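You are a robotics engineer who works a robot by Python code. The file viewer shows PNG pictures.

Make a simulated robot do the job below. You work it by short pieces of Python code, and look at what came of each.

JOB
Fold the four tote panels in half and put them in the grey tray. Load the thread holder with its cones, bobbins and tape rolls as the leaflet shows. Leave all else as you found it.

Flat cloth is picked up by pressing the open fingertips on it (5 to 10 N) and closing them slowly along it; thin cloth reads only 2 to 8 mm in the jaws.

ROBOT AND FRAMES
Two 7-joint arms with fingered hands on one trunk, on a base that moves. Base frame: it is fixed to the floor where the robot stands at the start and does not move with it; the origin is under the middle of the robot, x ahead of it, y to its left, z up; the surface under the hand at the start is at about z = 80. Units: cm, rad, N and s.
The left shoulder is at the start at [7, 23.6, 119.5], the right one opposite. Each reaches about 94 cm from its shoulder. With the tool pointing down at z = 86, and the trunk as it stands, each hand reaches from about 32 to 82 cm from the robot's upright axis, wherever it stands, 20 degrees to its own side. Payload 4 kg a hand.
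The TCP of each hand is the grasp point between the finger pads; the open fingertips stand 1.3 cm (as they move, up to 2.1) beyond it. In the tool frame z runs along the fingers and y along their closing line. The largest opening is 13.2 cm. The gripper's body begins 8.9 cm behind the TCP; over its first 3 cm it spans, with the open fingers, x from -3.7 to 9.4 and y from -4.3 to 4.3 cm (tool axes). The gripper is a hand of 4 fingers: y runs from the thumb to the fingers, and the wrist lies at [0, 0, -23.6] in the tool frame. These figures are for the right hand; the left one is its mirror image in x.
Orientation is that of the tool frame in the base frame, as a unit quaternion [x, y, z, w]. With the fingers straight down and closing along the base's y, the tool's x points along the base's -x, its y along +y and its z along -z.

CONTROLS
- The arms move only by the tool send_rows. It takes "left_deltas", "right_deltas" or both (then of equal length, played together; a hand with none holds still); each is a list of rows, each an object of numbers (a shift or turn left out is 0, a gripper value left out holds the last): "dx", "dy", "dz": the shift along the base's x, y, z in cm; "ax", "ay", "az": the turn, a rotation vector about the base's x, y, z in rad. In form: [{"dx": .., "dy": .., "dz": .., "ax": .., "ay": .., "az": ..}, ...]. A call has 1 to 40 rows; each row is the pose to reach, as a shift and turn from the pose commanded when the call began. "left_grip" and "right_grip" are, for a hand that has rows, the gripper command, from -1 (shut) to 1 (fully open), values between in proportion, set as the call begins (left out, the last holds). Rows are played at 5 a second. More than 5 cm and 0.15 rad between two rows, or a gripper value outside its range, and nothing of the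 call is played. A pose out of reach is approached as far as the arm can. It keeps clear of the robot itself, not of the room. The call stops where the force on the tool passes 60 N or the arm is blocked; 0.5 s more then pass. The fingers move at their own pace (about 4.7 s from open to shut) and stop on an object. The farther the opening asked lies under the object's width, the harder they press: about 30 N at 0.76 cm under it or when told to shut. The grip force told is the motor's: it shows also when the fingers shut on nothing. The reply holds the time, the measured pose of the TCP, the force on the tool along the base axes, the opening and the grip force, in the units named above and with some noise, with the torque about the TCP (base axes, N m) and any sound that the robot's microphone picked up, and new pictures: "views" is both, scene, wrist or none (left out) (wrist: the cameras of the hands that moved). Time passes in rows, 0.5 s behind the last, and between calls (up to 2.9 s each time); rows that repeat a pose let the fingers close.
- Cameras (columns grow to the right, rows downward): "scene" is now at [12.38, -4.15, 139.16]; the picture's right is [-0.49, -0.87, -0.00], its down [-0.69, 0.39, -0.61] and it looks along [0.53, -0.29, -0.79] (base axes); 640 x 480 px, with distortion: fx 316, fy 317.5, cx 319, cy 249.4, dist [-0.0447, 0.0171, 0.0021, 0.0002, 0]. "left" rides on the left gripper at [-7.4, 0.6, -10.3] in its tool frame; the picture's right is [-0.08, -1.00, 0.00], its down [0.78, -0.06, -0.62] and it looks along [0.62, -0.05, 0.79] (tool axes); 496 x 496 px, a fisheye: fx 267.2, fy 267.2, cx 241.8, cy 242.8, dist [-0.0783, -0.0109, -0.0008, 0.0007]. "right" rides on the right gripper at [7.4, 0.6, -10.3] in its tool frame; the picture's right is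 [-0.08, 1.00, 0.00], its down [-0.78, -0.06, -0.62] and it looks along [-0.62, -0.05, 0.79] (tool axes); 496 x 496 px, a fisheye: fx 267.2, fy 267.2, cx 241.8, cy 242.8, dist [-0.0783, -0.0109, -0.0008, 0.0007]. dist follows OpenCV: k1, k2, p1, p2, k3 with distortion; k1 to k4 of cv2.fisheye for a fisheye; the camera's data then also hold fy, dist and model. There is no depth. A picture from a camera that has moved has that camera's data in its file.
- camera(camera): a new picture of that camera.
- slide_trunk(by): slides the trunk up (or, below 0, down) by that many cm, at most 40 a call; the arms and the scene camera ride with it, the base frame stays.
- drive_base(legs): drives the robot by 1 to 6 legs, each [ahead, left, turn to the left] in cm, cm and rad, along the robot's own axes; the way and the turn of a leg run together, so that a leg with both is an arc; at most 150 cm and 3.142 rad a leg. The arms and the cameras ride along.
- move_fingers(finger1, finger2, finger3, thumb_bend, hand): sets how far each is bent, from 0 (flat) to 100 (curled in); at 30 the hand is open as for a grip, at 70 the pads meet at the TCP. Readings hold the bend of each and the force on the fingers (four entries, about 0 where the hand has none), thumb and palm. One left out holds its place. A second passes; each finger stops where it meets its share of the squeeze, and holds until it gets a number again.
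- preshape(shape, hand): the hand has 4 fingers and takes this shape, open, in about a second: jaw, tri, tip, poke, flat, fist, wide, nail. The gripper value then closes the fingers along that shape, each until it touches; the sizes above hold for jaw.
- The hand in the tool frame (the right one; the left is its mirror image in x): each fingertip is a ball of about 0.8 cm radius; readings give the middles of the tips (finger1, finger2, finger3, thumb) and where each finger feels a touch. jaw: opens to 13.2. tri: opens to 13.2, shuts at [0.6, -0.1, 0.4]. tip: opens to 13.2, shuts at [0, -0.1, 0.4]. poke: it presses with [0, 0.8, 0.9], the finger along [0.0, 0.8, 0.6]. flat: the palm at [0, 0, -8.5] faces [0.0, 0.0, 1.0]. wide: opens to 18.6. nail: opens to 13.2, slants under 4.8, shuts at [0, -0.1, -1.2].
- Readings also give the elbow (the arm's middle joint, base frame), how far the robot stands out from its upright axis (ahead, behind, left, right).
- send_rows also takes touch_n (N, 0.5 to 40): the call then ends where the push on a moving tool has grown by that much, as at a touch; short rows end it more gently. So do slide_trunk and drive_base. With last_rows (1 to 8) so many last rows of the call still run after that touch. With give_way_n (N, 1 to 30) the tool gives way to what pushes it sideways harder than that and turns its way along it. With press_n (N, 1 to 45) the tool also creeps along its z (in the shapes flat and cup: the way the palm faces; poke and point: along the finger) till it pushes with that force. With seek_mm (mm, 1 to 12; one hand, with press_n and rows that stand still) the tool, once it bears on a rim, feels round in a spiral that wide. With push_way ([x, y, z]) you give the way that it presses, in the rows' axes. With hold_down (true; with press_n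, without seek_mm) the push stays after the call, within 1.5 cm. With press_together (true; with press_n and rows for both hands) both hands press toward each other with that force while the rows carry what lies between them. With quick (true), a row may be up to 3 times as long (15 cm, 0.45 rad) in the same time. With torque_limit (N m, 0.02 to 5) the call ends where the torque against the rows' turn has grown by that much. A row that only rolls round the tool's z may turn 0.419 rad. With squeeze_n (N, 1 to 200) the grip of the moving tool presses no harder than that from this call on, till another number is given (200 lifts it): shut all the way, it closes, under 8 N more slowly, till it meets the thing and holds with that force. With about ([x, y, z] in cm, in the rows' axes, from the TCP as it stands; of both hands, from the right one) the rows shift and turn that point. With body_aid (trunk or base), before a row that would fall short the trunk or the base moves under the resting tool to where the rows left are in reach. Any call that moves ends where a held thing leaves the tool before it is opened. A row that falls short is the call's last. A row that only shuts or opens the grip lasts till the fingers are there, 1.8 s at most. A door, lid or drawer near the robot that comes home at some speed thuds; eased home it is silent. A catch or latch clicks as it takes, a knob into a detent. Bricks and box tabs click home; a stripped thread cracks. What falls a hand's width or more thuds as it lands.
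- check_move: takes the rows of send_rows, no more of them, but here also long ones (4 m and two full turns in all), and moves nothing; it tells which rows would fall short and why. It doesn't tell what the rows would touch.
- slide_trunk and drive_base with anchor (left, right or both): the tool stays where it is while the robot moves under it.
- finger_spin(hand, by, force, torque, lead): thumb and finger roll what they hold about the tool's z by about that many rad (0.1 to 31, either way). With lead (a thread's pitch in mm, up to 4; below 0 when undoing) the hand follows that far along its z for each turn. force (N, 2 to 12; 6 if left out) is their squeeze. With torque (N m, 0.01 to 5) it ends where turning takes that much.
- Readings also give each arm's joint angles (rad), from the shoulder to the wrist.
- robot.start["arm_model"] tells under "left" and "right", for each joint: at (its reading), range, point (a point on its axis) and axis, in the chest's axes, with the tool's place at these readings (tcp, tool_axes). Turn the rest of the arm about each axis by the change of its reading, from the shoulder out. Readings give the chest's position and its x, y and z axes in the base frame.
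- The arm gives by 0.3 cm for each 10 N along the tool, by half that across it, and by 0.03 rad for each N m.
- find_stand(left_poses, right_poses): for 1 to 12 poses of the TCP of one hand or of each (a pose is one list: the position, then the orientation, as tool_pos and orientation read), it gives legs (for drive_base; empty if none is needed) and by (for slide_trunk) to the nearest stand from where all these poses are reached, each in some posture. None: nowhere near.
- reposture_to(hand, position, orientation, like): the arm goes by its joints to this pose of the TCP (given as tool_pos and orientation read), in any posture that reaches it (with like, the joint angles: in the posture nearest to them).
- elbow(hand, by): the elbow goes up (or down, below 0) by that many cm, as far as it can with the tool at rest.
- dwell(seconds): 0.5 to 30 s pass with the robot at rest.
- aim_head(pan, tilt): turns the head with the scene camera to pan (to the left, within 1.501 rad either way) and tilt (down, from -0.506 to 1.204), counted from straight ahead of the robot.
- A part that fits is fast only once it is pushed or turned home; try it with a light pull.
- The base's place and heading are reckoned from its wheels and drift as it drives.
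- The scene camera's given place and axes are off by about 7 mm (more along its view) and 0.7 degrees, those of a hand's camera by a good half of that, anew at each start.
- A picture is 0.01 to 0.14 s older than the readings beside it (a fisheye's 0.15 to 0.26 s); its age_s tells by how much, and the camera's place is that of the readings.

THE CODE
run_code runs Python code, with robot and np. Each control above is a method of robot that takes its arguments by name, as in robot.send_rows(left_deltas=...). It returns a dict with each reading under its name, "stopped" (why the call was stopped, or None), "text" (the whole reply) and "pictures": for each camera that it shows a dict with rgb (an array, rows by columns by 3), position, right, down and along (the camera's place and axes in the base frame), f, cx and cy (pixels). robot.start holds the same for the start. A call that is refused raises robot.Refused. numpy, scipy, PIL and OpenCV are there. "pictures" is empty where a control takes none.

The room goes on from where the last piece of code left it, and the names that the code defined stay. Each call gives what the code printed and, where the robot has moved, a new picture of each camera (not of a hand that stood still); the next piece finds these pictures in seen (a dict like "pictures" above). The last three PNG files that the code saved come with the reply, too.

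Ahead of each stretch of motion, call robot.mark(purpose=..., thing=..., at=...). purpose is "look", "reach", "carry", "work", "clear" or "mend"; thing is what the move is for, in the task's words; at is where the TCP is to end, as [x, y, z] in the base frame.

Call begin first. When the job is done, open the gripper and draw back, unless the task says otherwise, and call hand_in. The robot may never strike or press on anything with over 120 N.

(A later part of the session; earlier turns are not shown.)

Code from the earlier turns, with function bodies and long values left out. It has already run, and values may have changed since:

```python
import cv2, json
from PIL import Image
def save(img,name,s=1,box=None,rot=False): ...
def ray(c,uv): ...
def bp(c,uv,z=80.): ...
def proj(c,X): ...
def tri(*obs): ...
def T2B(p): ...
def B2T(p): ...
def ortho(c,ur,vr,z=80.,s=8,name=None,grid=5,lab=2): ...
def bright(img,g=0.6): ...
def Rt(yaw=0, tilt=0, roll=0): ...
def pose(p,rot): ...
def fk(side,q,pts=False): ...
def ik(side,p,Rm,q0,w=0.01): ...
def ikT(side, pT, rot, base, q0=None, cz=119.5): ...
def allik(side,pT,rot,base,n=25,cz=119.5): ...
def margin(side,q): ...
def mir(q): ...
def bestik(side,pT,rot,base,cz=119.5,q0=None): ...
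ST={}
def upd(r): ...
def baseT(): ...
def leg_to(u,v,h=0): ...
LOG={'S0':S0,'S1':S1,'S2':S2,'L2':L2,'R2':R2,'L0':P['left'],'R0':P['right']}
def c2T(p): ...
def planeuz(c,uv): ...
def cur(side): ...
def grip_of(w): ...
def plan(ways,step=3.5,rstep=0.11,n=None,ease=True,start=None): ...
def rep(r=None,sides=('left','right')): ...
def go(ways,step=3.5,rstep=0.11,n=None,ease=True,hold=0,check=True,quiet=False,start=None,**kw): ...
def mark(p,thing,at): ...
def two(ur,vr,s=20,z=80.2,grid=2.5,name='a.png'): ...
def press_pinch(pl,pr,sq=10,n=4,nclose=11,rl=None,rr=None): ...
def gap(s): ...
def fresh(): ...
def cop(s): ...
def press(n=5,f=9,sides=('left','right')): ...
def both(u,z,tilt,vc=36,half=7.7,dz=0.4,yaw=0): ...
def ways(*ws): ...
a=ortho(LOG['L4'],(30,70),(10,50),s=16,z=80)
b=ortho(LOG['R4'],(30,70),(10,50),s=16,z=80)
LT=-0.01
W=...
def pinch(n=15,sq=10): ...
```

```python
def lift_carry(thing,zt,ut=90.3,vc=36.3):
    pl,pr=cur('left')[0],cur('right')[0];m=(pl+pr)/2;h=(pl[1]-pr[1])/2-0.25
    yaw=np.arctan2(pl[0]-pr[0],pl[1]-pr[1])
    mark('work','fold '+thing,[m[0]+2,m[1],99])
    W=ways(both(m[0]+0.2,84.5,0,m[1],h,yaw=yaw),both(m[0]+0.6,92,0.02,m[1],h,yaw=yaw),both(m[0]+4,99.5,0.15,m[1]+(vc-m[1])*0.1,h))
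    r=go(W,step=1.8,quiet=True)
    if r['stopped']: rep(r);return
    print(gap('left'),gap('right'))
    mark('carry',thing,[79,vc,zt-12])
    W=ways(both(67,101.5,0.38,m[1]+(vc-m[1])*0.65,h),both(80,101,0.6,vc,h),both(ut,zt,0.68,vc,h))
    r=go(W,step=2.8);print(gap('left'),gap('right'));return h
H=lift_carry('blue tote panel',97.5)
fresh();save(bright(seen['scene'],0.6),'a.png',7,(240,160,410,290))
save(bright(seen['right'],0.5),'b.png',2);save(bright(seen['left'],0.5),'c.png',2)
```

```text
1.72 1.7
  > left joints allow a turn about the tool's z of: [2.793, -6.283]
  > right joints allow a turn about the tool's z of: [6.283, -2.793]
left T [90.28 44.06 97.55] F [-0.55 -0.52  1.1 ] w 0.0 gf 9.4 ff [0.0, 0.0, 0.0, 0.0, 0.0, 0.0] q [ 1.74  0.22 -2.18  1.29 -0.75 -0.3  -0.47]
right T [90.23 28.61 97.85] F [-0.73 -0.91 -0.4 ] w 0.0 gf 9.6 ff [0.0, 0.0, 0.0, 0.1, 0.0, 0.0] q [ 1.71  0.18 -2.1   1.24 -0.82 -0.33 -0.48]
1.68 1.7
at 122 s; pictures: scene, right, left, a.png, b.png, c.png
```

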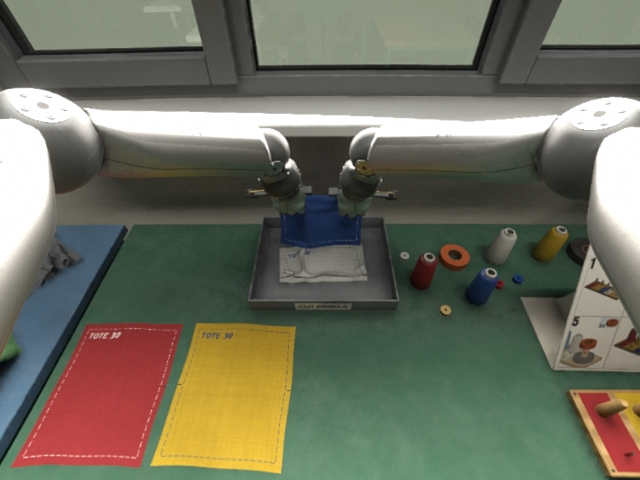

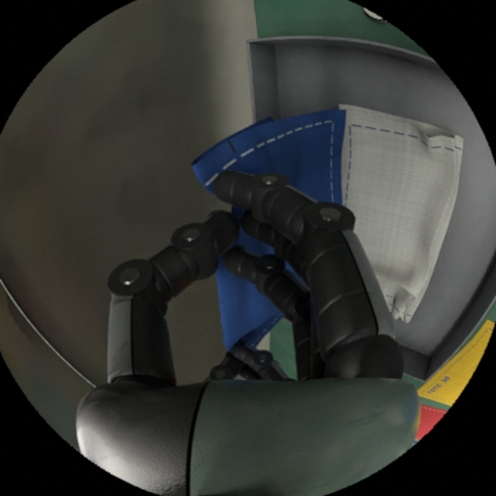

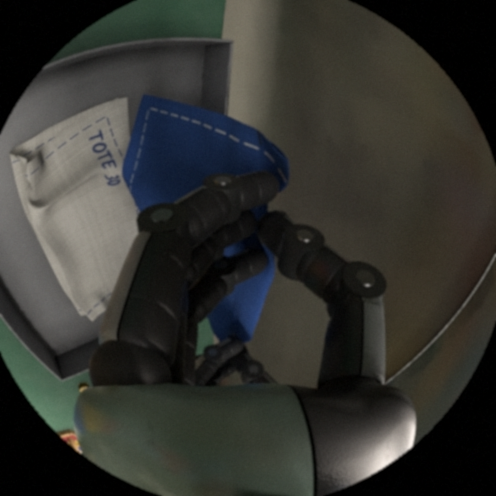

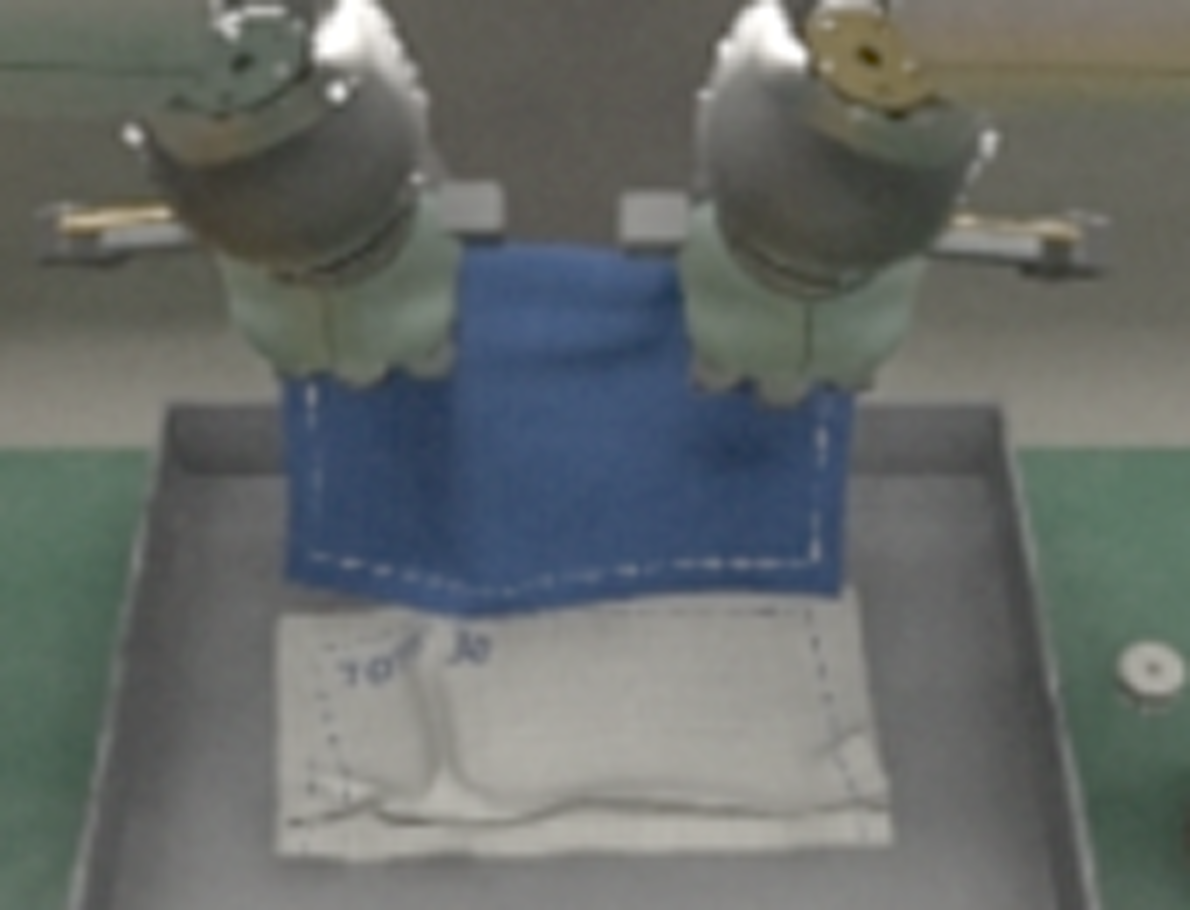

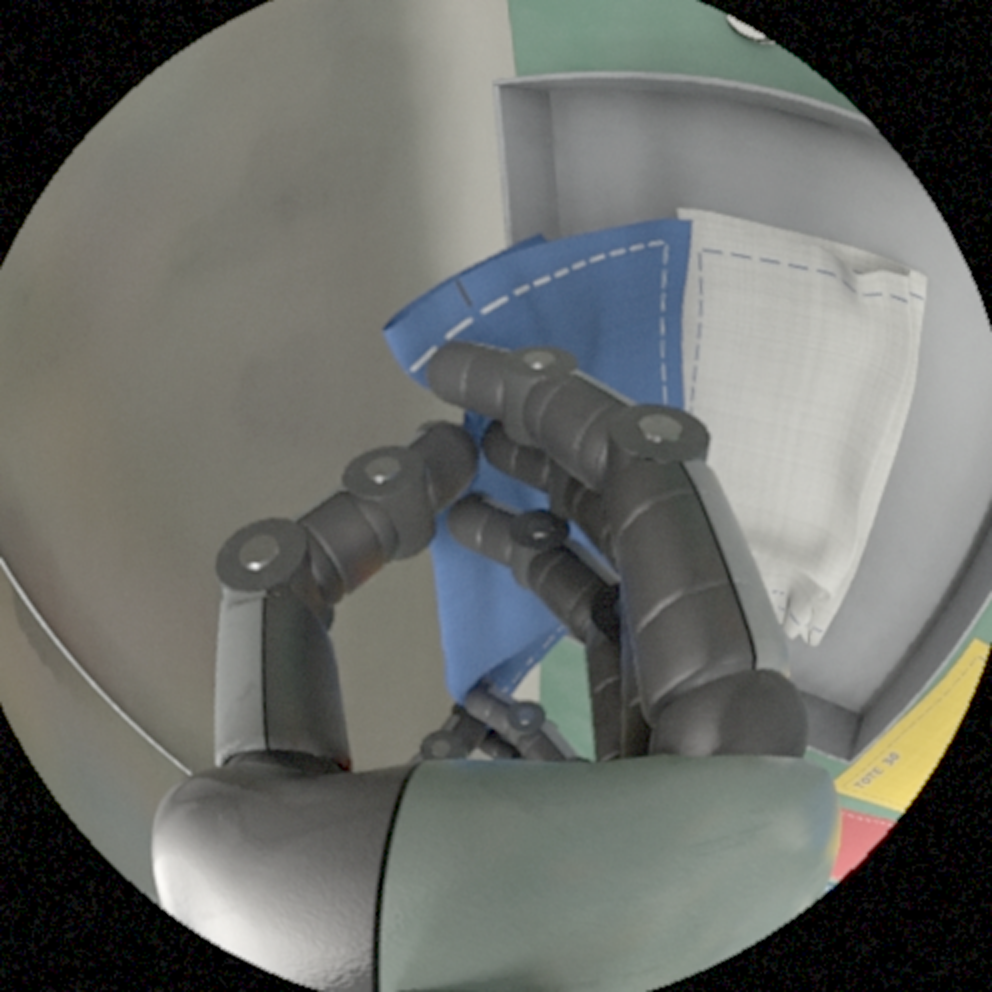

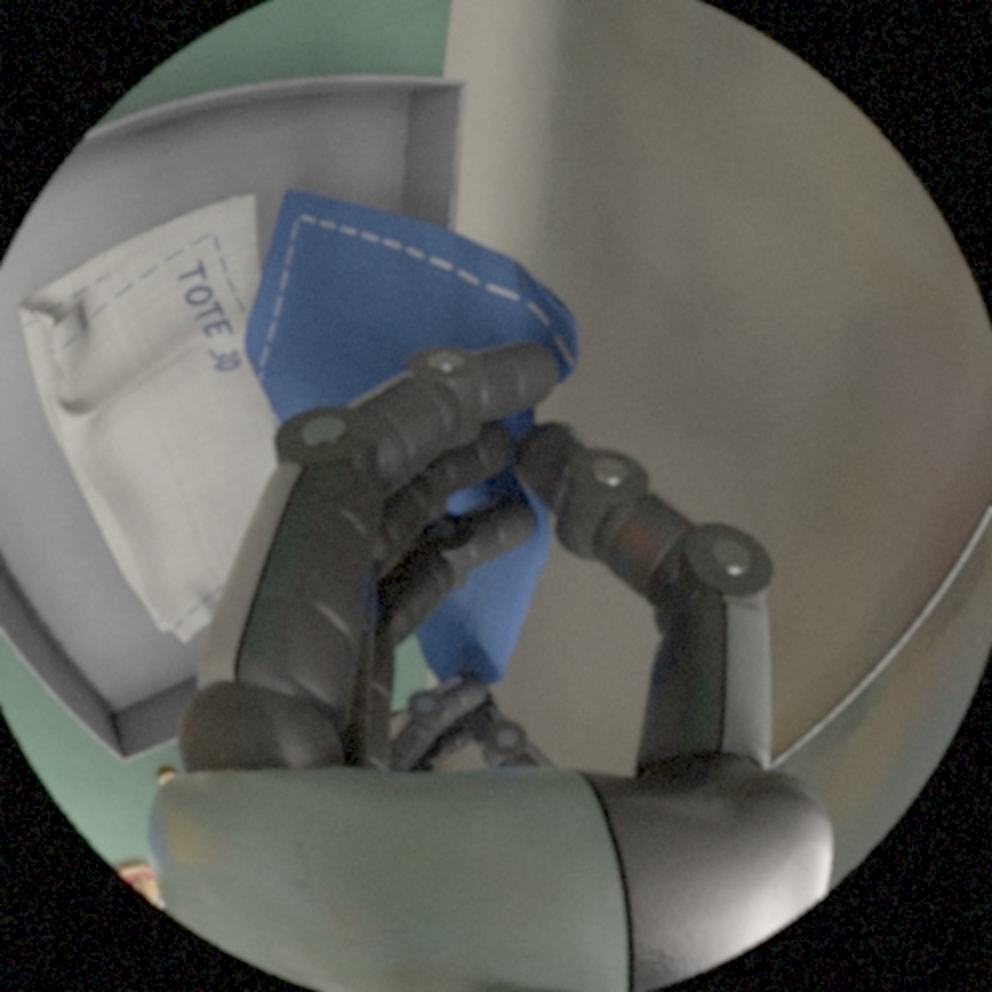

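```python
LOG.update(S6=seen['scene'],L6=seen['left'],R6=seen['right'])
sc=lambda x,y:(240+x/7,160+y/7)
print('R near corner',B2T(tri((seen['right'],(345.5,110.5)),(seen['scene'],sc(838,595)))[0]))
print('L near corner',B2T(tri((seen['left'],(145,95)),(seen['scene'],sc(287,578)))[0]))
print('white R far corner',B2T(tri((seen['right'],(339,104)),(seen['scene'],sc(858,587)))[0]),B2T(bp(seen['right'],(339,104),80.7)),B2T(bp(seen['scene'],sc(858,587),80.7)))
print('white L far corner',B2T(tri((seen['left'],(127,97)),(seen['scene'],sc(280,613)))[0]),B2T(bp(seen['left'],(127,97),80.7)),B2T(bp(seen['scene'],sc(280,613),80.7)))
c=seen['right'];print(B2T(c['position']))
for z in (82,83,84,85,86): print(z,B2T(bp(c,(345.5,110.5),z)),B2T(bp(c,(272,118),z)),B2T(bp(seen['left'],(145,95),z)))
for z in (94,95,96,97,98): print(z,B2T(bp(c,(192,163),z)),B2T(bp(c,(229,141),z-1.5)))
```

```text
R near corner [90.   23.92 82.2 ]
L near corner [93.   48.09 78.41]
white R far corner [90.5  23.21 82.31] [91.64 24.36 80.7 ] [91.2  22.05 80.7 ]
white L far corner [90.9  48.22 78.53] [89.85 49.43 80.7 ] [89.58 46.89 80.7 ]
[ 83.23  21.26 105.52]
82 [90.55 24.74 82.  ] [98.66 26.67 82.  ] [91.23 49.42 82.  ]
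83 [90.24 24.59 83.  ] [98.   26.44 83.  ] [90.89 49.51 83.  ]
84 [89.93 24.44 84.  ] [97.34 26.21 84.  ] [90.54 49.6  84.  ]
85 [89.62 24.29 85.  ] [96.69 25.98 85.  ] [90.2  49.69 85.  ]
86 [89.3  24.14 86.  ] [96.03 25.75 86.  ] [89.86 49.78 86.  ]
94 [97.84 27.71 94.  ] [95.35 26.19 92.5 ]
95 [96.57 27.15 95.  ] [94.42 25.81 93.5 ]
96 [95.31 26.59 96.  ] [93.49 25.43 94.5 ]
97 [94.04 26.03 97.  ] [92.56 25.05 95.5 ]
98 [92.77 25.47 98.  ] [91.63 24.67 96.5 ]
at 122 s; pictures: none, as the robot has not moved
```

```python
vc=36.3
W=ways(both(88.3,95.4,0.66,vc,H),both(84.3,91.6,0.6,vc,H),both(80,87.6,0.52,vc,H),both(75.6,84.2,0.42,vc,H))
r=go(W,step=1.4);print(gap('left'),gap('right'))
fresh();save(bright(seen['scene'],0.6),'a.png',7,(240,200,410,320))
save(bright(seen['right'],0.5),'b.png',2);save(bright(seen['left'],0.5),'c.png',2)
```

```text
> left joints allow a turn about the tool's z of: [2.793, -6.283]
  > right joints allow a turn about the tool's z of: [6.283, -2.967]
left T [75.6  44.15 84.2 ] F [-0.16 -1.02  1.  ] w 0.0 gf 10.1 ff [0.0, 0.0, 0.0, 0.1, 0.0, 0.0] q [ 1.55  0.29 -2.15  1.51 -0.84 -0.38 -0.37]
right T [75.61 28.45 84.64] F [-0.15 -0.16 -0.1 ] w 0.0 gf 10.0 ff [0.1, 0.0, 0.0, 0.0, 0.0, 0.1] q [ 1.55  0.24 -2.12  1.49 -0.88 -0.39 -0.33]
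1.68 1.7
at 127 s; pictures: scene, right, left, a.png, b.png, c.png
```

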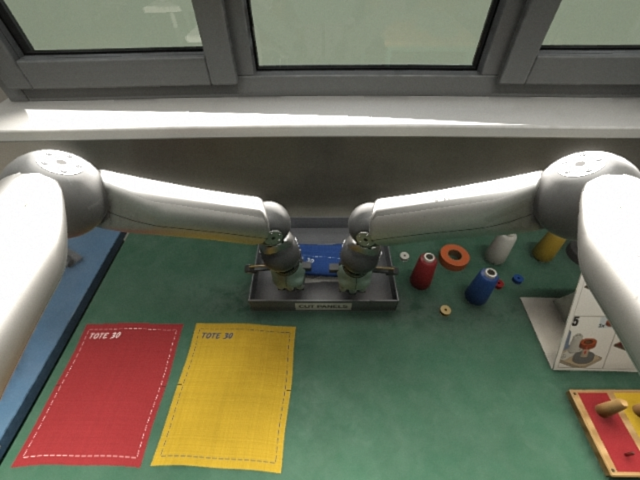

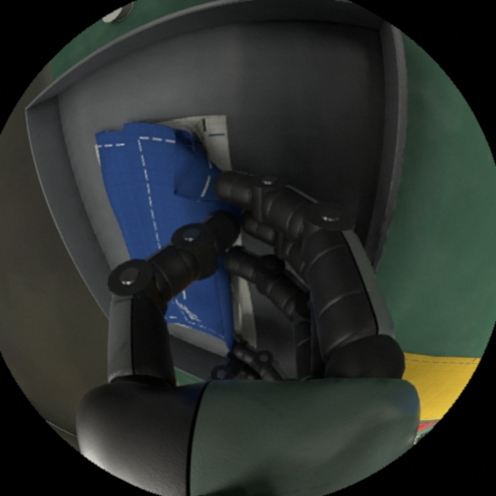

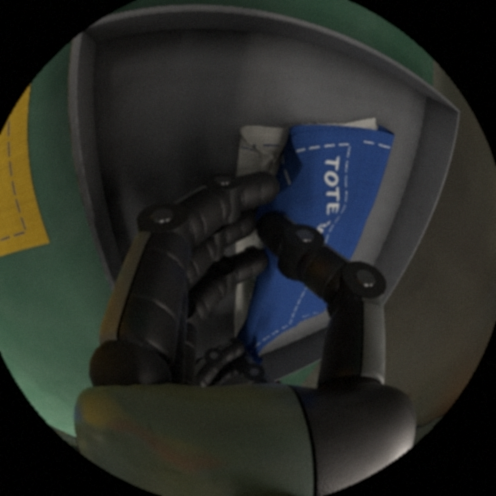

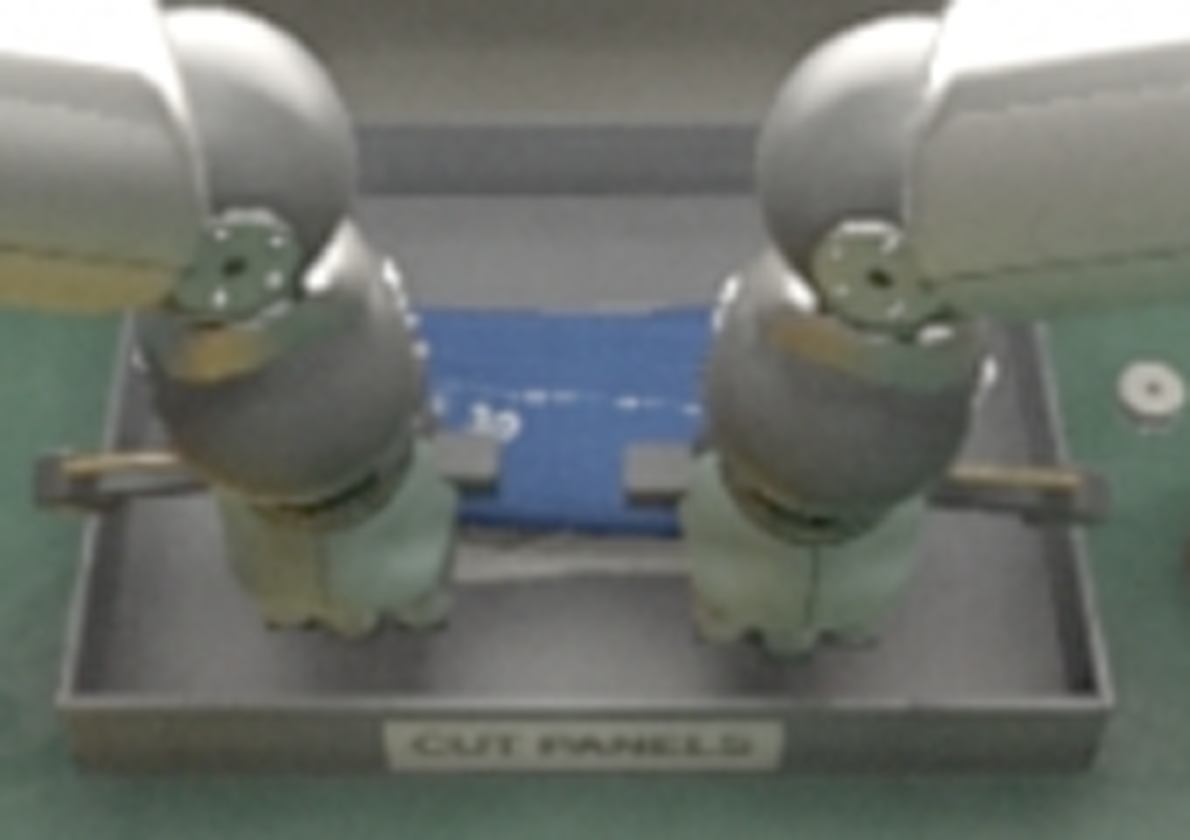

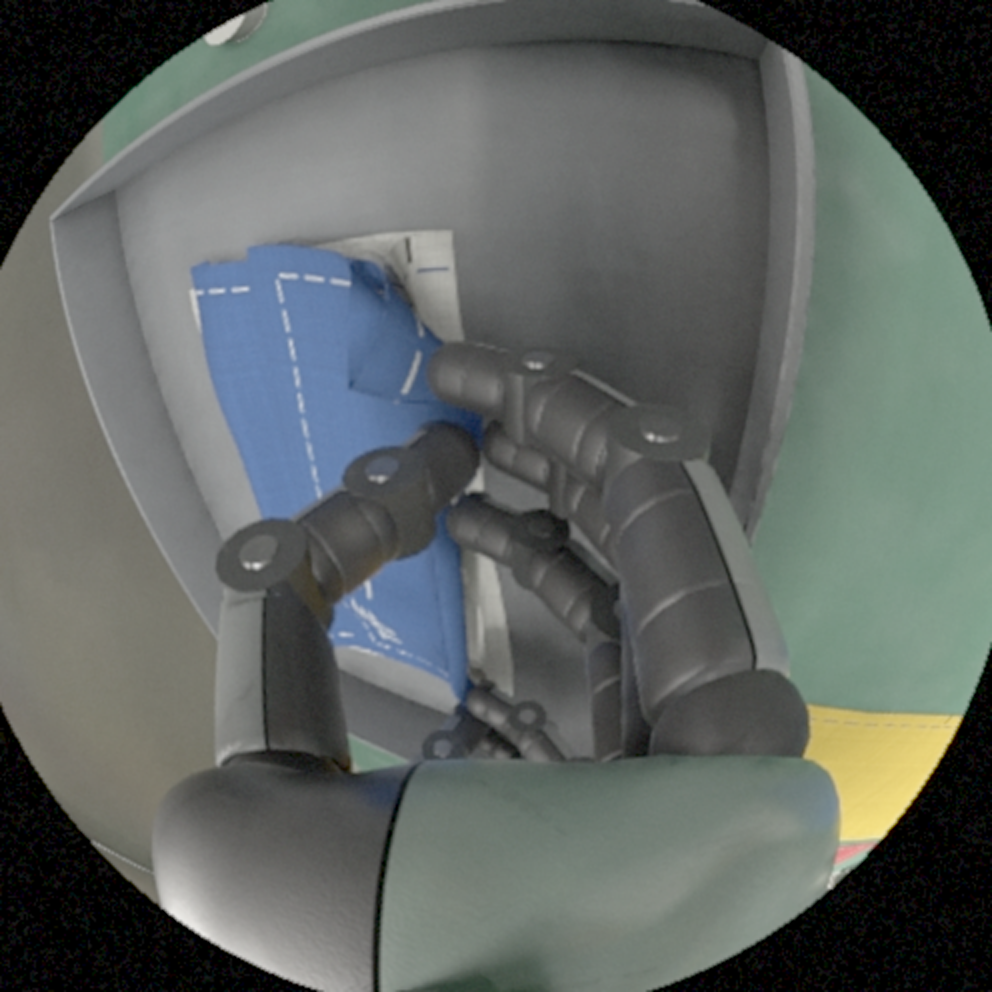

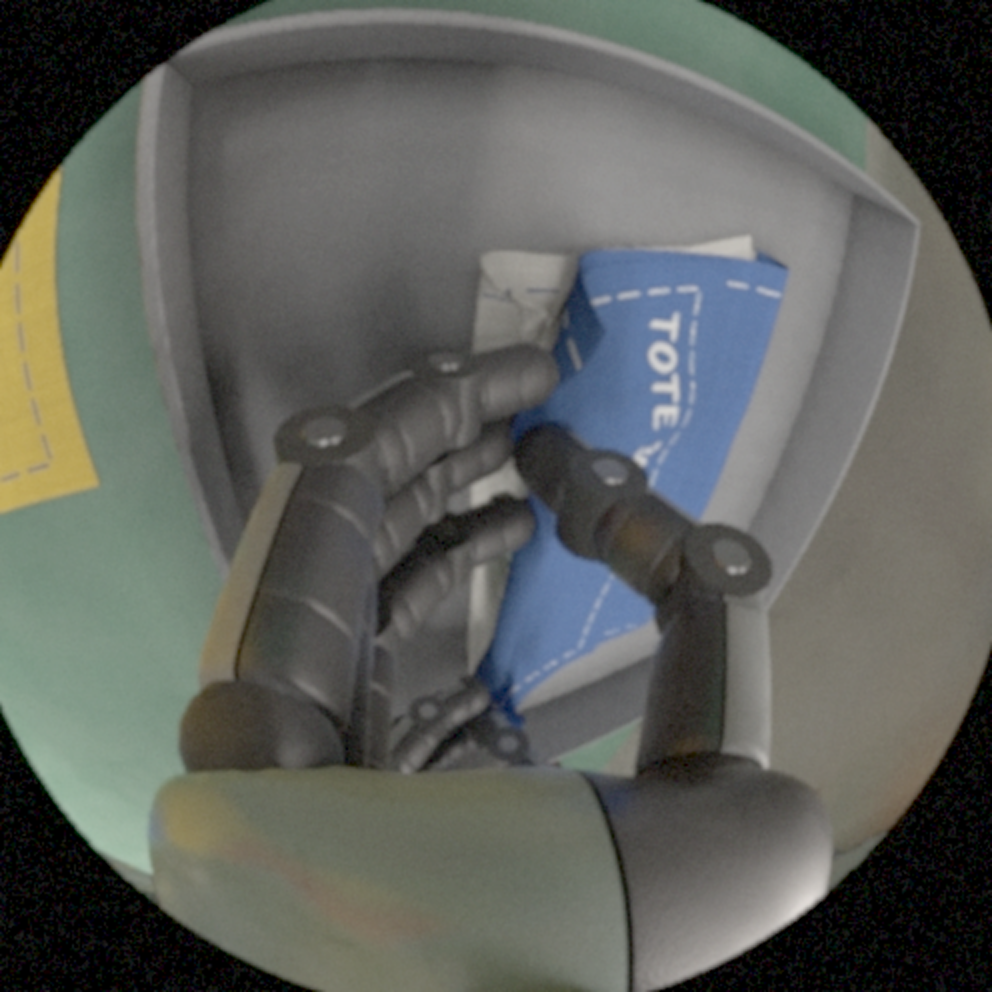

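```python
mark('clear','blue tote panel',[75,36,92])
W=ways(both(75.6,84.3,0.38,vc,H),both(75.8,85.4,0.3,vc,H))
r=go(W,n=11,ease=False,left_grip=grip_of(7),right_grip=grip_of(7))
fresh();two((68,96),(19,53),z=81.6)
save(bright(seen['right'],0.5),'b.png',2);save(bright(seen['left'],0.5),'c.png',2)
```

```text
> left joints allow a turn about the tool's z of: [2.793, -4.014]
  > right joints allow a turn about the tool's z of: [4.014, -2.793]
left T [75.79 44.18 85.41] F [-0.11 -0.57  0.8 ] w 6.9 gf 0.0 ff [0.0, 0.0, 0.0, 0.1, 0.1, 0.0] q [ 1.59  0.27 -2.14  1.44 -0.9  -0.2  -0.39]
right T [75.8  28.42 85.75] F [-0.46 -0.49 -0.4 ] w 6.96 gf 0.1 ff [0.0, 0.0, 0.0, 0.1, 0.1, 0.0] q [ 1.58  0.21 -2.11  1.4  -0.94 -0.19 -0.36]
at 129 s; pictures: scene, right, left, a.png, b.png, c.png
```

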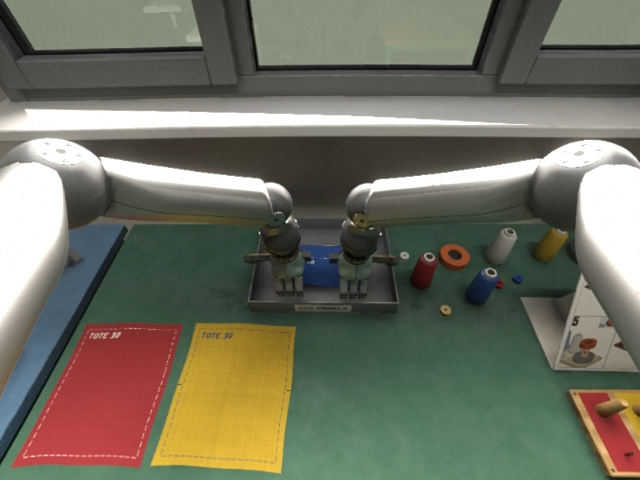

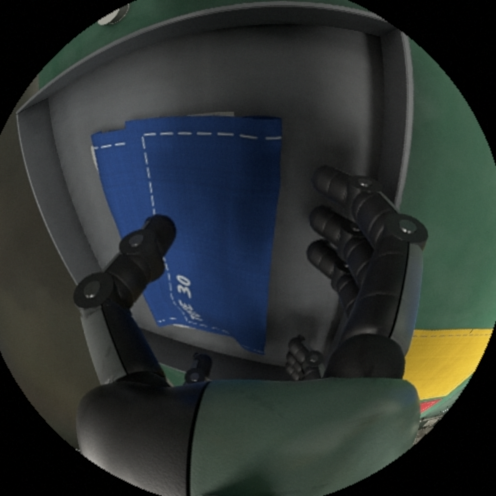

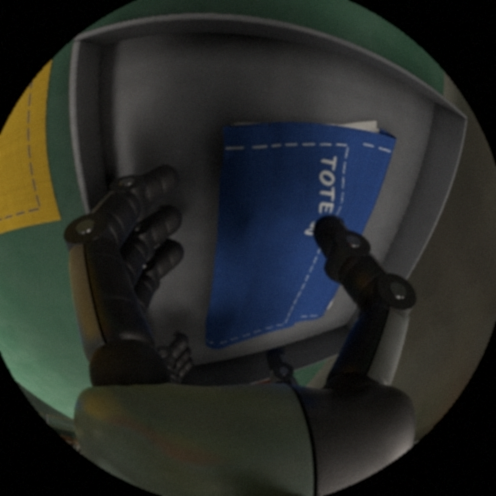

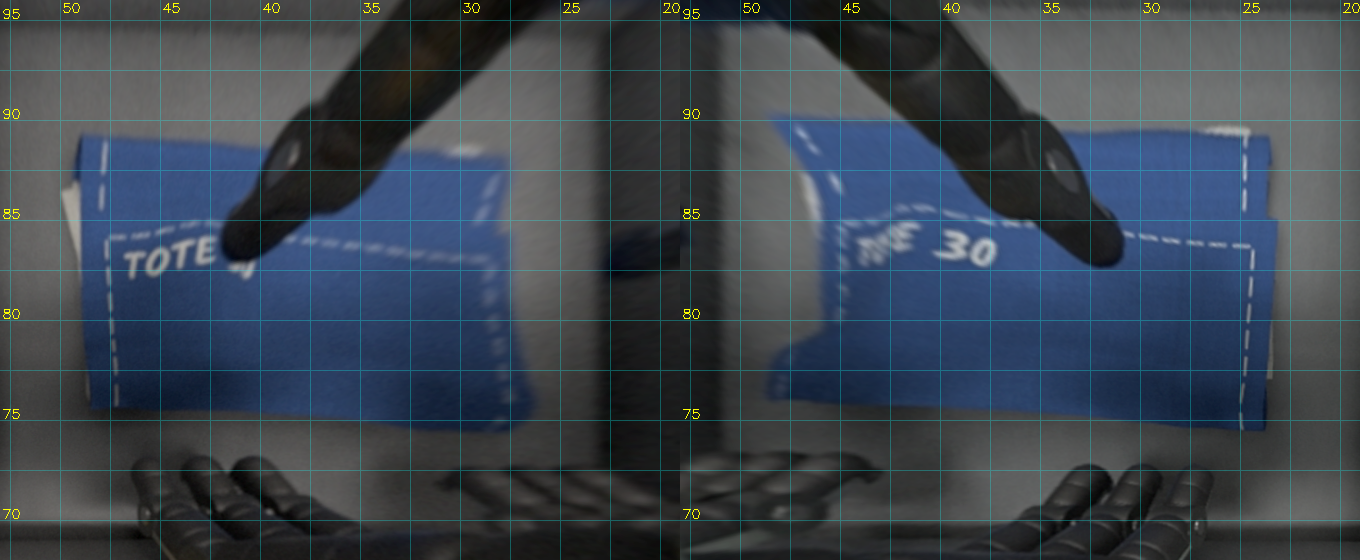

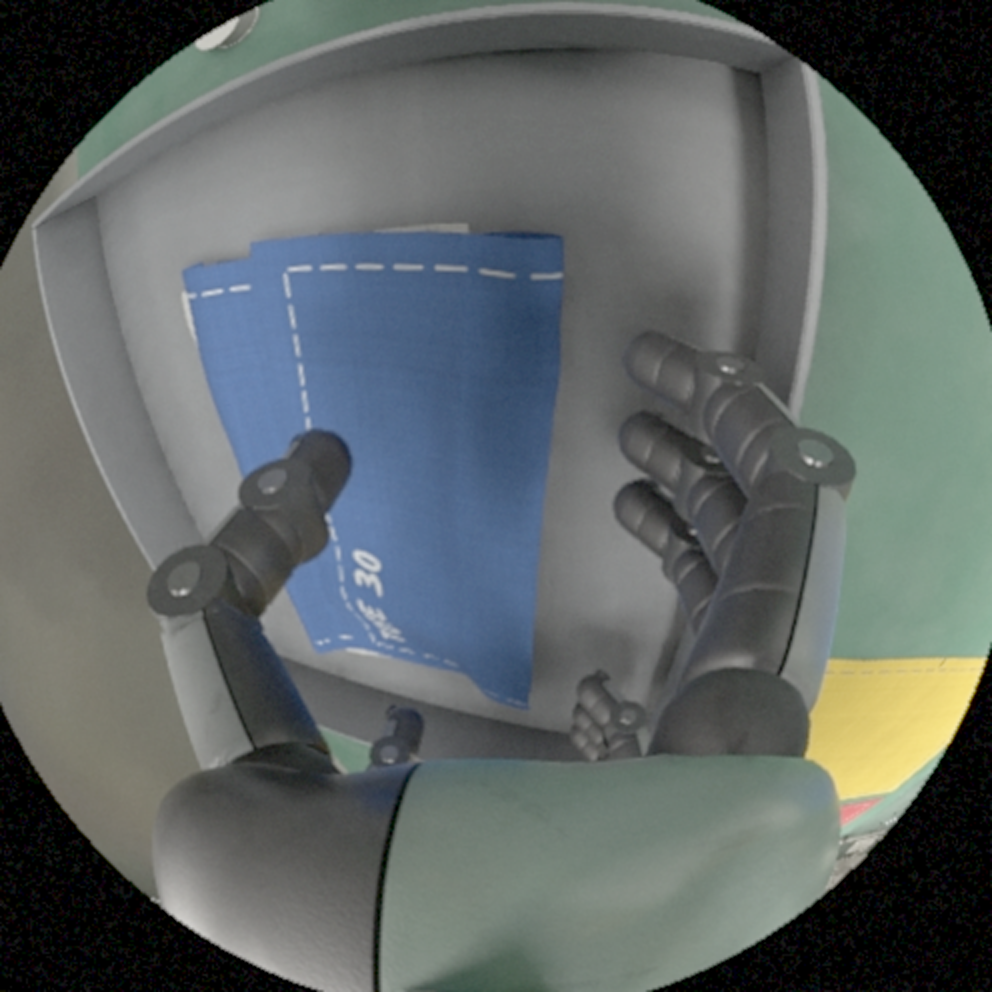

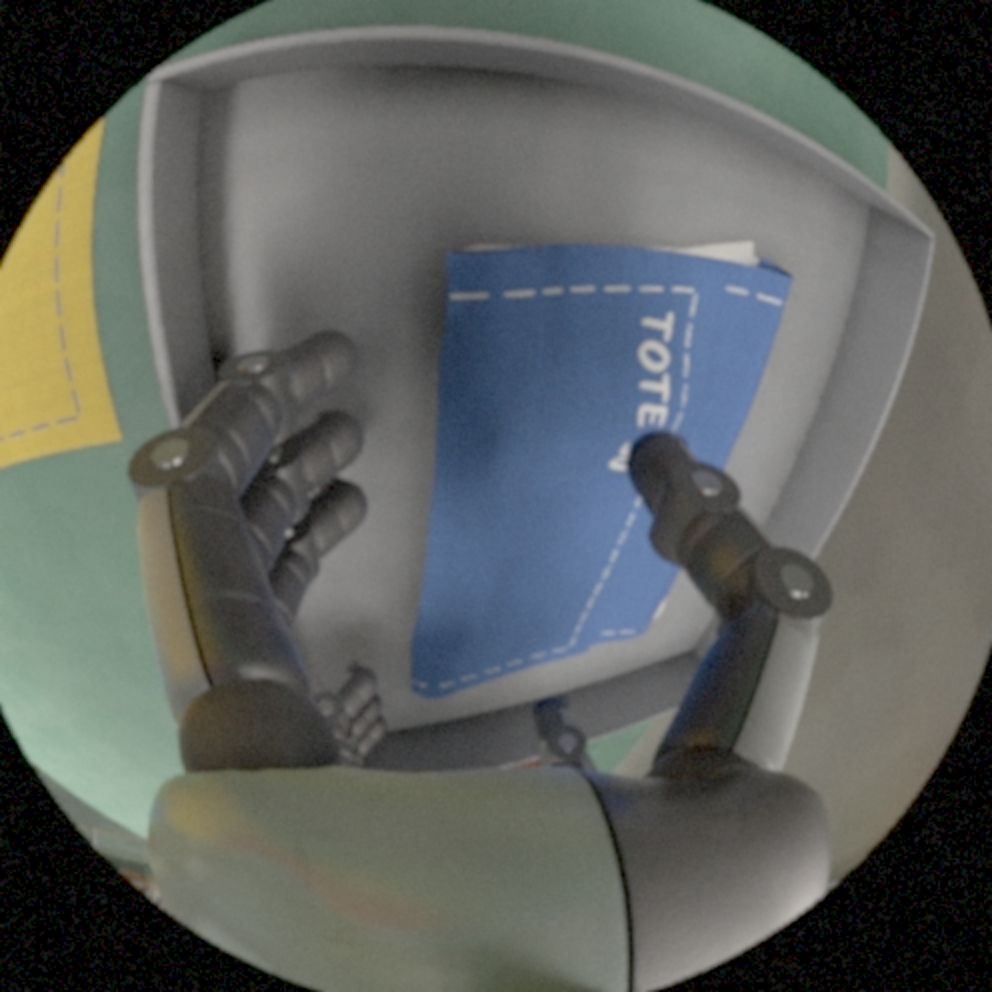

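```python
import os,glob
LOG.update(S7=seen['scene'],L7=seen['left'],R7=seen['right'])
print(os.getcwd(),sorted(glob.glob('/workdir/**/*',recursive=True))[-60:])
save(bright(seen['right'],0.45),'a.png',5,(70,90,330,370))
save(bright(seen['left'],0.45),'b.png',5,(180,100,430,370))
```

```text
/workdir/runs/start0 ['/workdir/runs/start0/pics/092_left.png', '/workdir/runs/start0/pics/093_right.json', '/workdir/runs/start0/pics/093_right.png', '/workdir/runs/start0/pics/094_scene.json', '/workdir/runs/start0/pics/094_scene.png', '/workdir/runs/start0/pics/095_left.json', '/workdir/runs/start0/pics/095_left.png', '/workdir/runs/start0/pics/095_right.json', '/workdir/runs/start0/pics/095_right.png', '/workdir/runs/start0/pics/095_scene.json', '/workdir/runs/start0/pics/095_scene.png', '/workdir/runs/start0/pics/099_left.json', '/workdir/runs/start0/pics/099_left.png', '/workdir/runs/start0/pics/099_right.json', '/workdir/runs/start0/pics/099_right.png', '/workdir/runs/start0/pics/099_scene.json', '/workdir/runs/start0/pics/099_scene.png', '/workdir/runs/start0/pics/101_left.json', '/workdir/runs/start0/pics/101_left.png', '/workdir/runs/start0/pics/101_right.json', '/workdir/runs/start0/pics/101_right.png', '/workdir/runs/start0/pics/101_scene.json', '/workdir/runs/start0/pics/101_scene.png', '/workdir/runs/start0/pics/106_left.json', '/workdir/runs/start0/pics/106_left.png', '/workdir/runs/start0/pics/107_right.json', '/workdir/runs/start0/pics/107_right.png', '/workdir/runs/start0/pics/108_scene.json', '/workdir/runs/start0/pics/108_scene.png', '/workdir/runs/start0/pics/109_left.json', '/workdir/runs/start0/pics/109_left.png', '/workdir/runs/start0/pics/109_right.json', '/workdir/runs/start0/pics/109_right.png', '/workdir/runs/start0/pics/109_scene.json', '/workdir/runs/start0/pics/109_scene.png',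 '/workdir/runs/start0/pics/112_left.json', '/workdir/runs/start0/pics/112_left.png', '/workdir/runs/start0/pics/113_right.json', '/workdir/runs/start0/pics/113_right.png', '/workdir/runs/start0/pics/114_scene.json', '/workdir/runs/start0/pics/114_scene.png', '/workdir/runs/start0/pics/115_left.json', '/workdir/runs/start0/pics/115_left.png', '/workdir/runs/start0/pics/115_right.json', '/workdir/runs/start0/pics/115_right.png', '/workdir/runs/start0/pics/115_scene.json', '/workdir/runs/start0/pics/115_scene.png', '/workdir/runs/start0/pics/118_left.json', '/workdir/runs/start0/pics/118_left.png', '/workdir/runs/start0/pics/119_right.json', '/workdir/runs/start0/pics/119_right.png', '/workdir/runs/start0/pics/120_scene.json', '/workdir/runs/start0/pics/120_scene.png', '/workdir/runs/start0/pics/121_left.json', '/workdir/runs/start0/pics/121_left.png', '/workdir/runs/start0/pics/121_right.json', '/workdir/runs/start0/pics/121_right.png', '/workdir/runs/start0/pics/121_scene.json', '/workdir/runs/start0/pics/121_scene.png', '/workdir/runs/start0/printed.txt']
at 129 s; pictures: a.png, b.png
```

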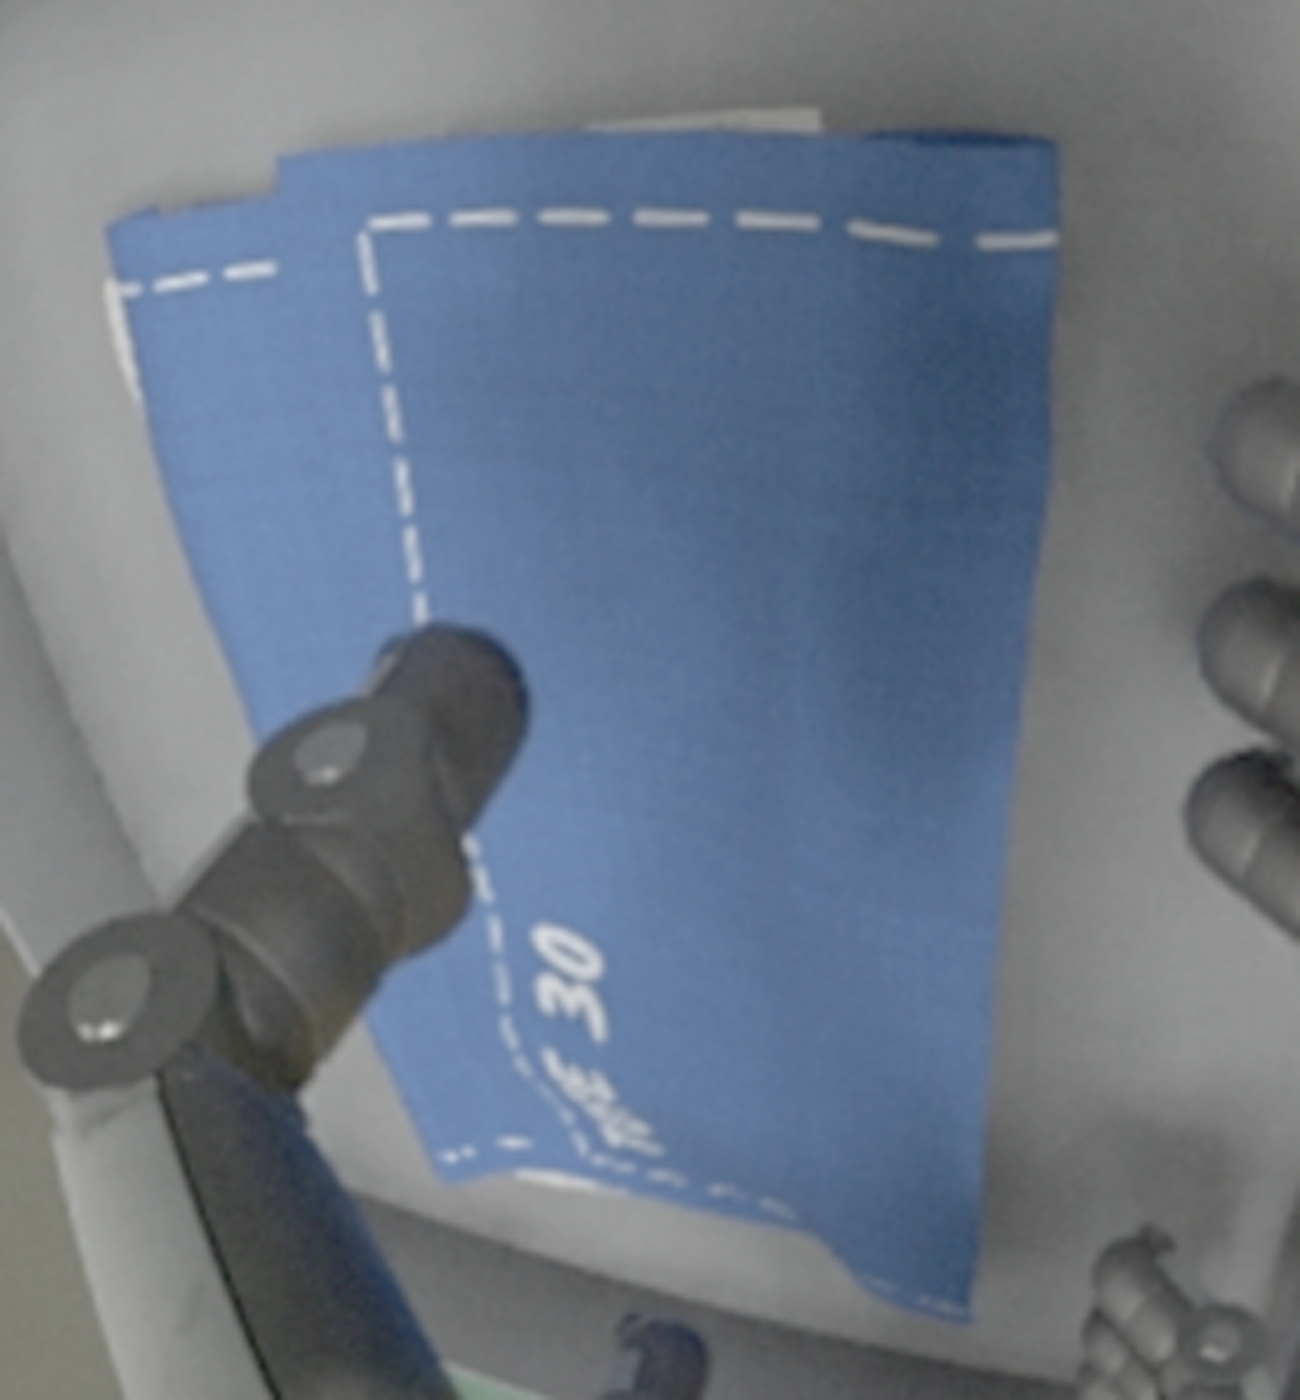

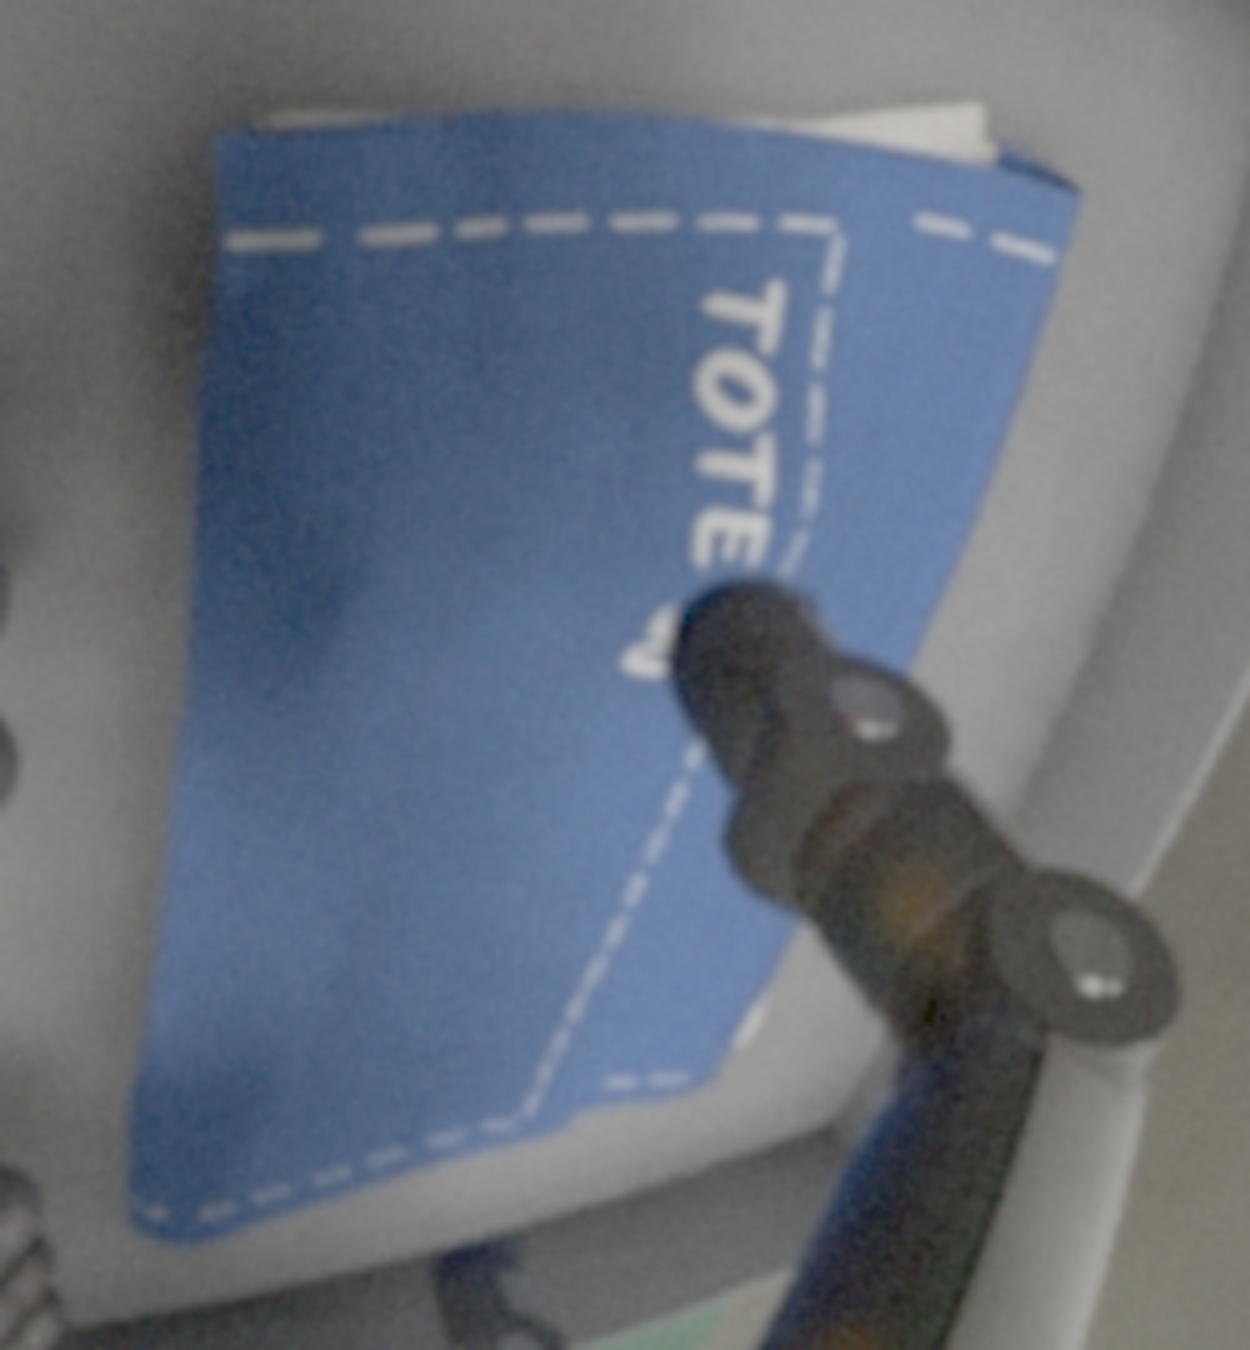

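```python
def loadpic(n,k):
    d=json.load(open(f'pics/{n:03d}_{k}.json'));c={a:(np.array(b) if isinstance(b,list) else b) for a,b in d.items()}
    c['rgb']=np.array(Image.open(f'pics/{n:03d}_{k}.png').convert('RGB'));return c
pr_,pl_=loadpic(101,'right'),loadpic(101,'left');print({k:v for k,v in pr_.items() if k!='rgb'})
save(bright(pr_,0.5),'a.png',5,(130,120,350,390));save(bright(pl_,0.5),'b.png',5,(150,120,370,390))
print(B2T(bp(pr_,[(432,145),(54,168)],80)),B2T(bp(pl_,[(51,141),(437,174)],80)))
Ra,La=seen['right'],seen['left']
for n,a,b in (('R fold corner',(70+1057/5,90+140/5),(180+140/5,100+1225/5)),('L fold corner',(70+970/5,90+1322/5),(180+218/5,100+132/5)),('R top corner',(70+277/5,90+160/5),(180+572/5,100+1130/5)),('R bottom end',(70+107/5,90+228/5),(180+712/5,100+1085/5)),('L bottom end',(70+450/5,90+1185/5),(180+1080/5,100+195/5))):
    X,e=tri((Ra,a),(La,b));print(n,B2T(X),e)
```

```text
{'position': array([50.2 , -5.38, 91.96]), 'right': array([-0.91,  0.41,  0.01]), 'down': array([0.33, 0.72, 0.62]), 'along': array([ 0.25,  0.56, -0.79]), 'f': 267.2, 'cx': 241.8, 'cy': 242.8, 'fy': 267.2, 'dist': array([-0.08, -0.01, -0.  ,  0.  ]), 'model': 'fisheye', 'age_s': 0.249}
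[[38.04 15.29 80.  ]
 [60.27 15.15 80.  ]] [[38.28 40.61 80.  ]
 [60.41 40.43 80.  ]]
R fold corner [74.9  24.17 79.73] [0.1268958768216476, 0.12689587682163053]
L fold corner [75.79 48.44 81.62] [0.19573565060498843, 0.1957356506050069]
R top corner [86.6  23.51 79.63] [0.1572027623960766, 0.15720276239608183]
R bottom end [90.84 23.93 79.86] [0.25597140835174004, 0.2559714083517371]
L bottom end [89.94 48.81 81.34] [0.18291738600000926, 0.182917386000014]
at 129 s; pictures: a.png, b.png
```

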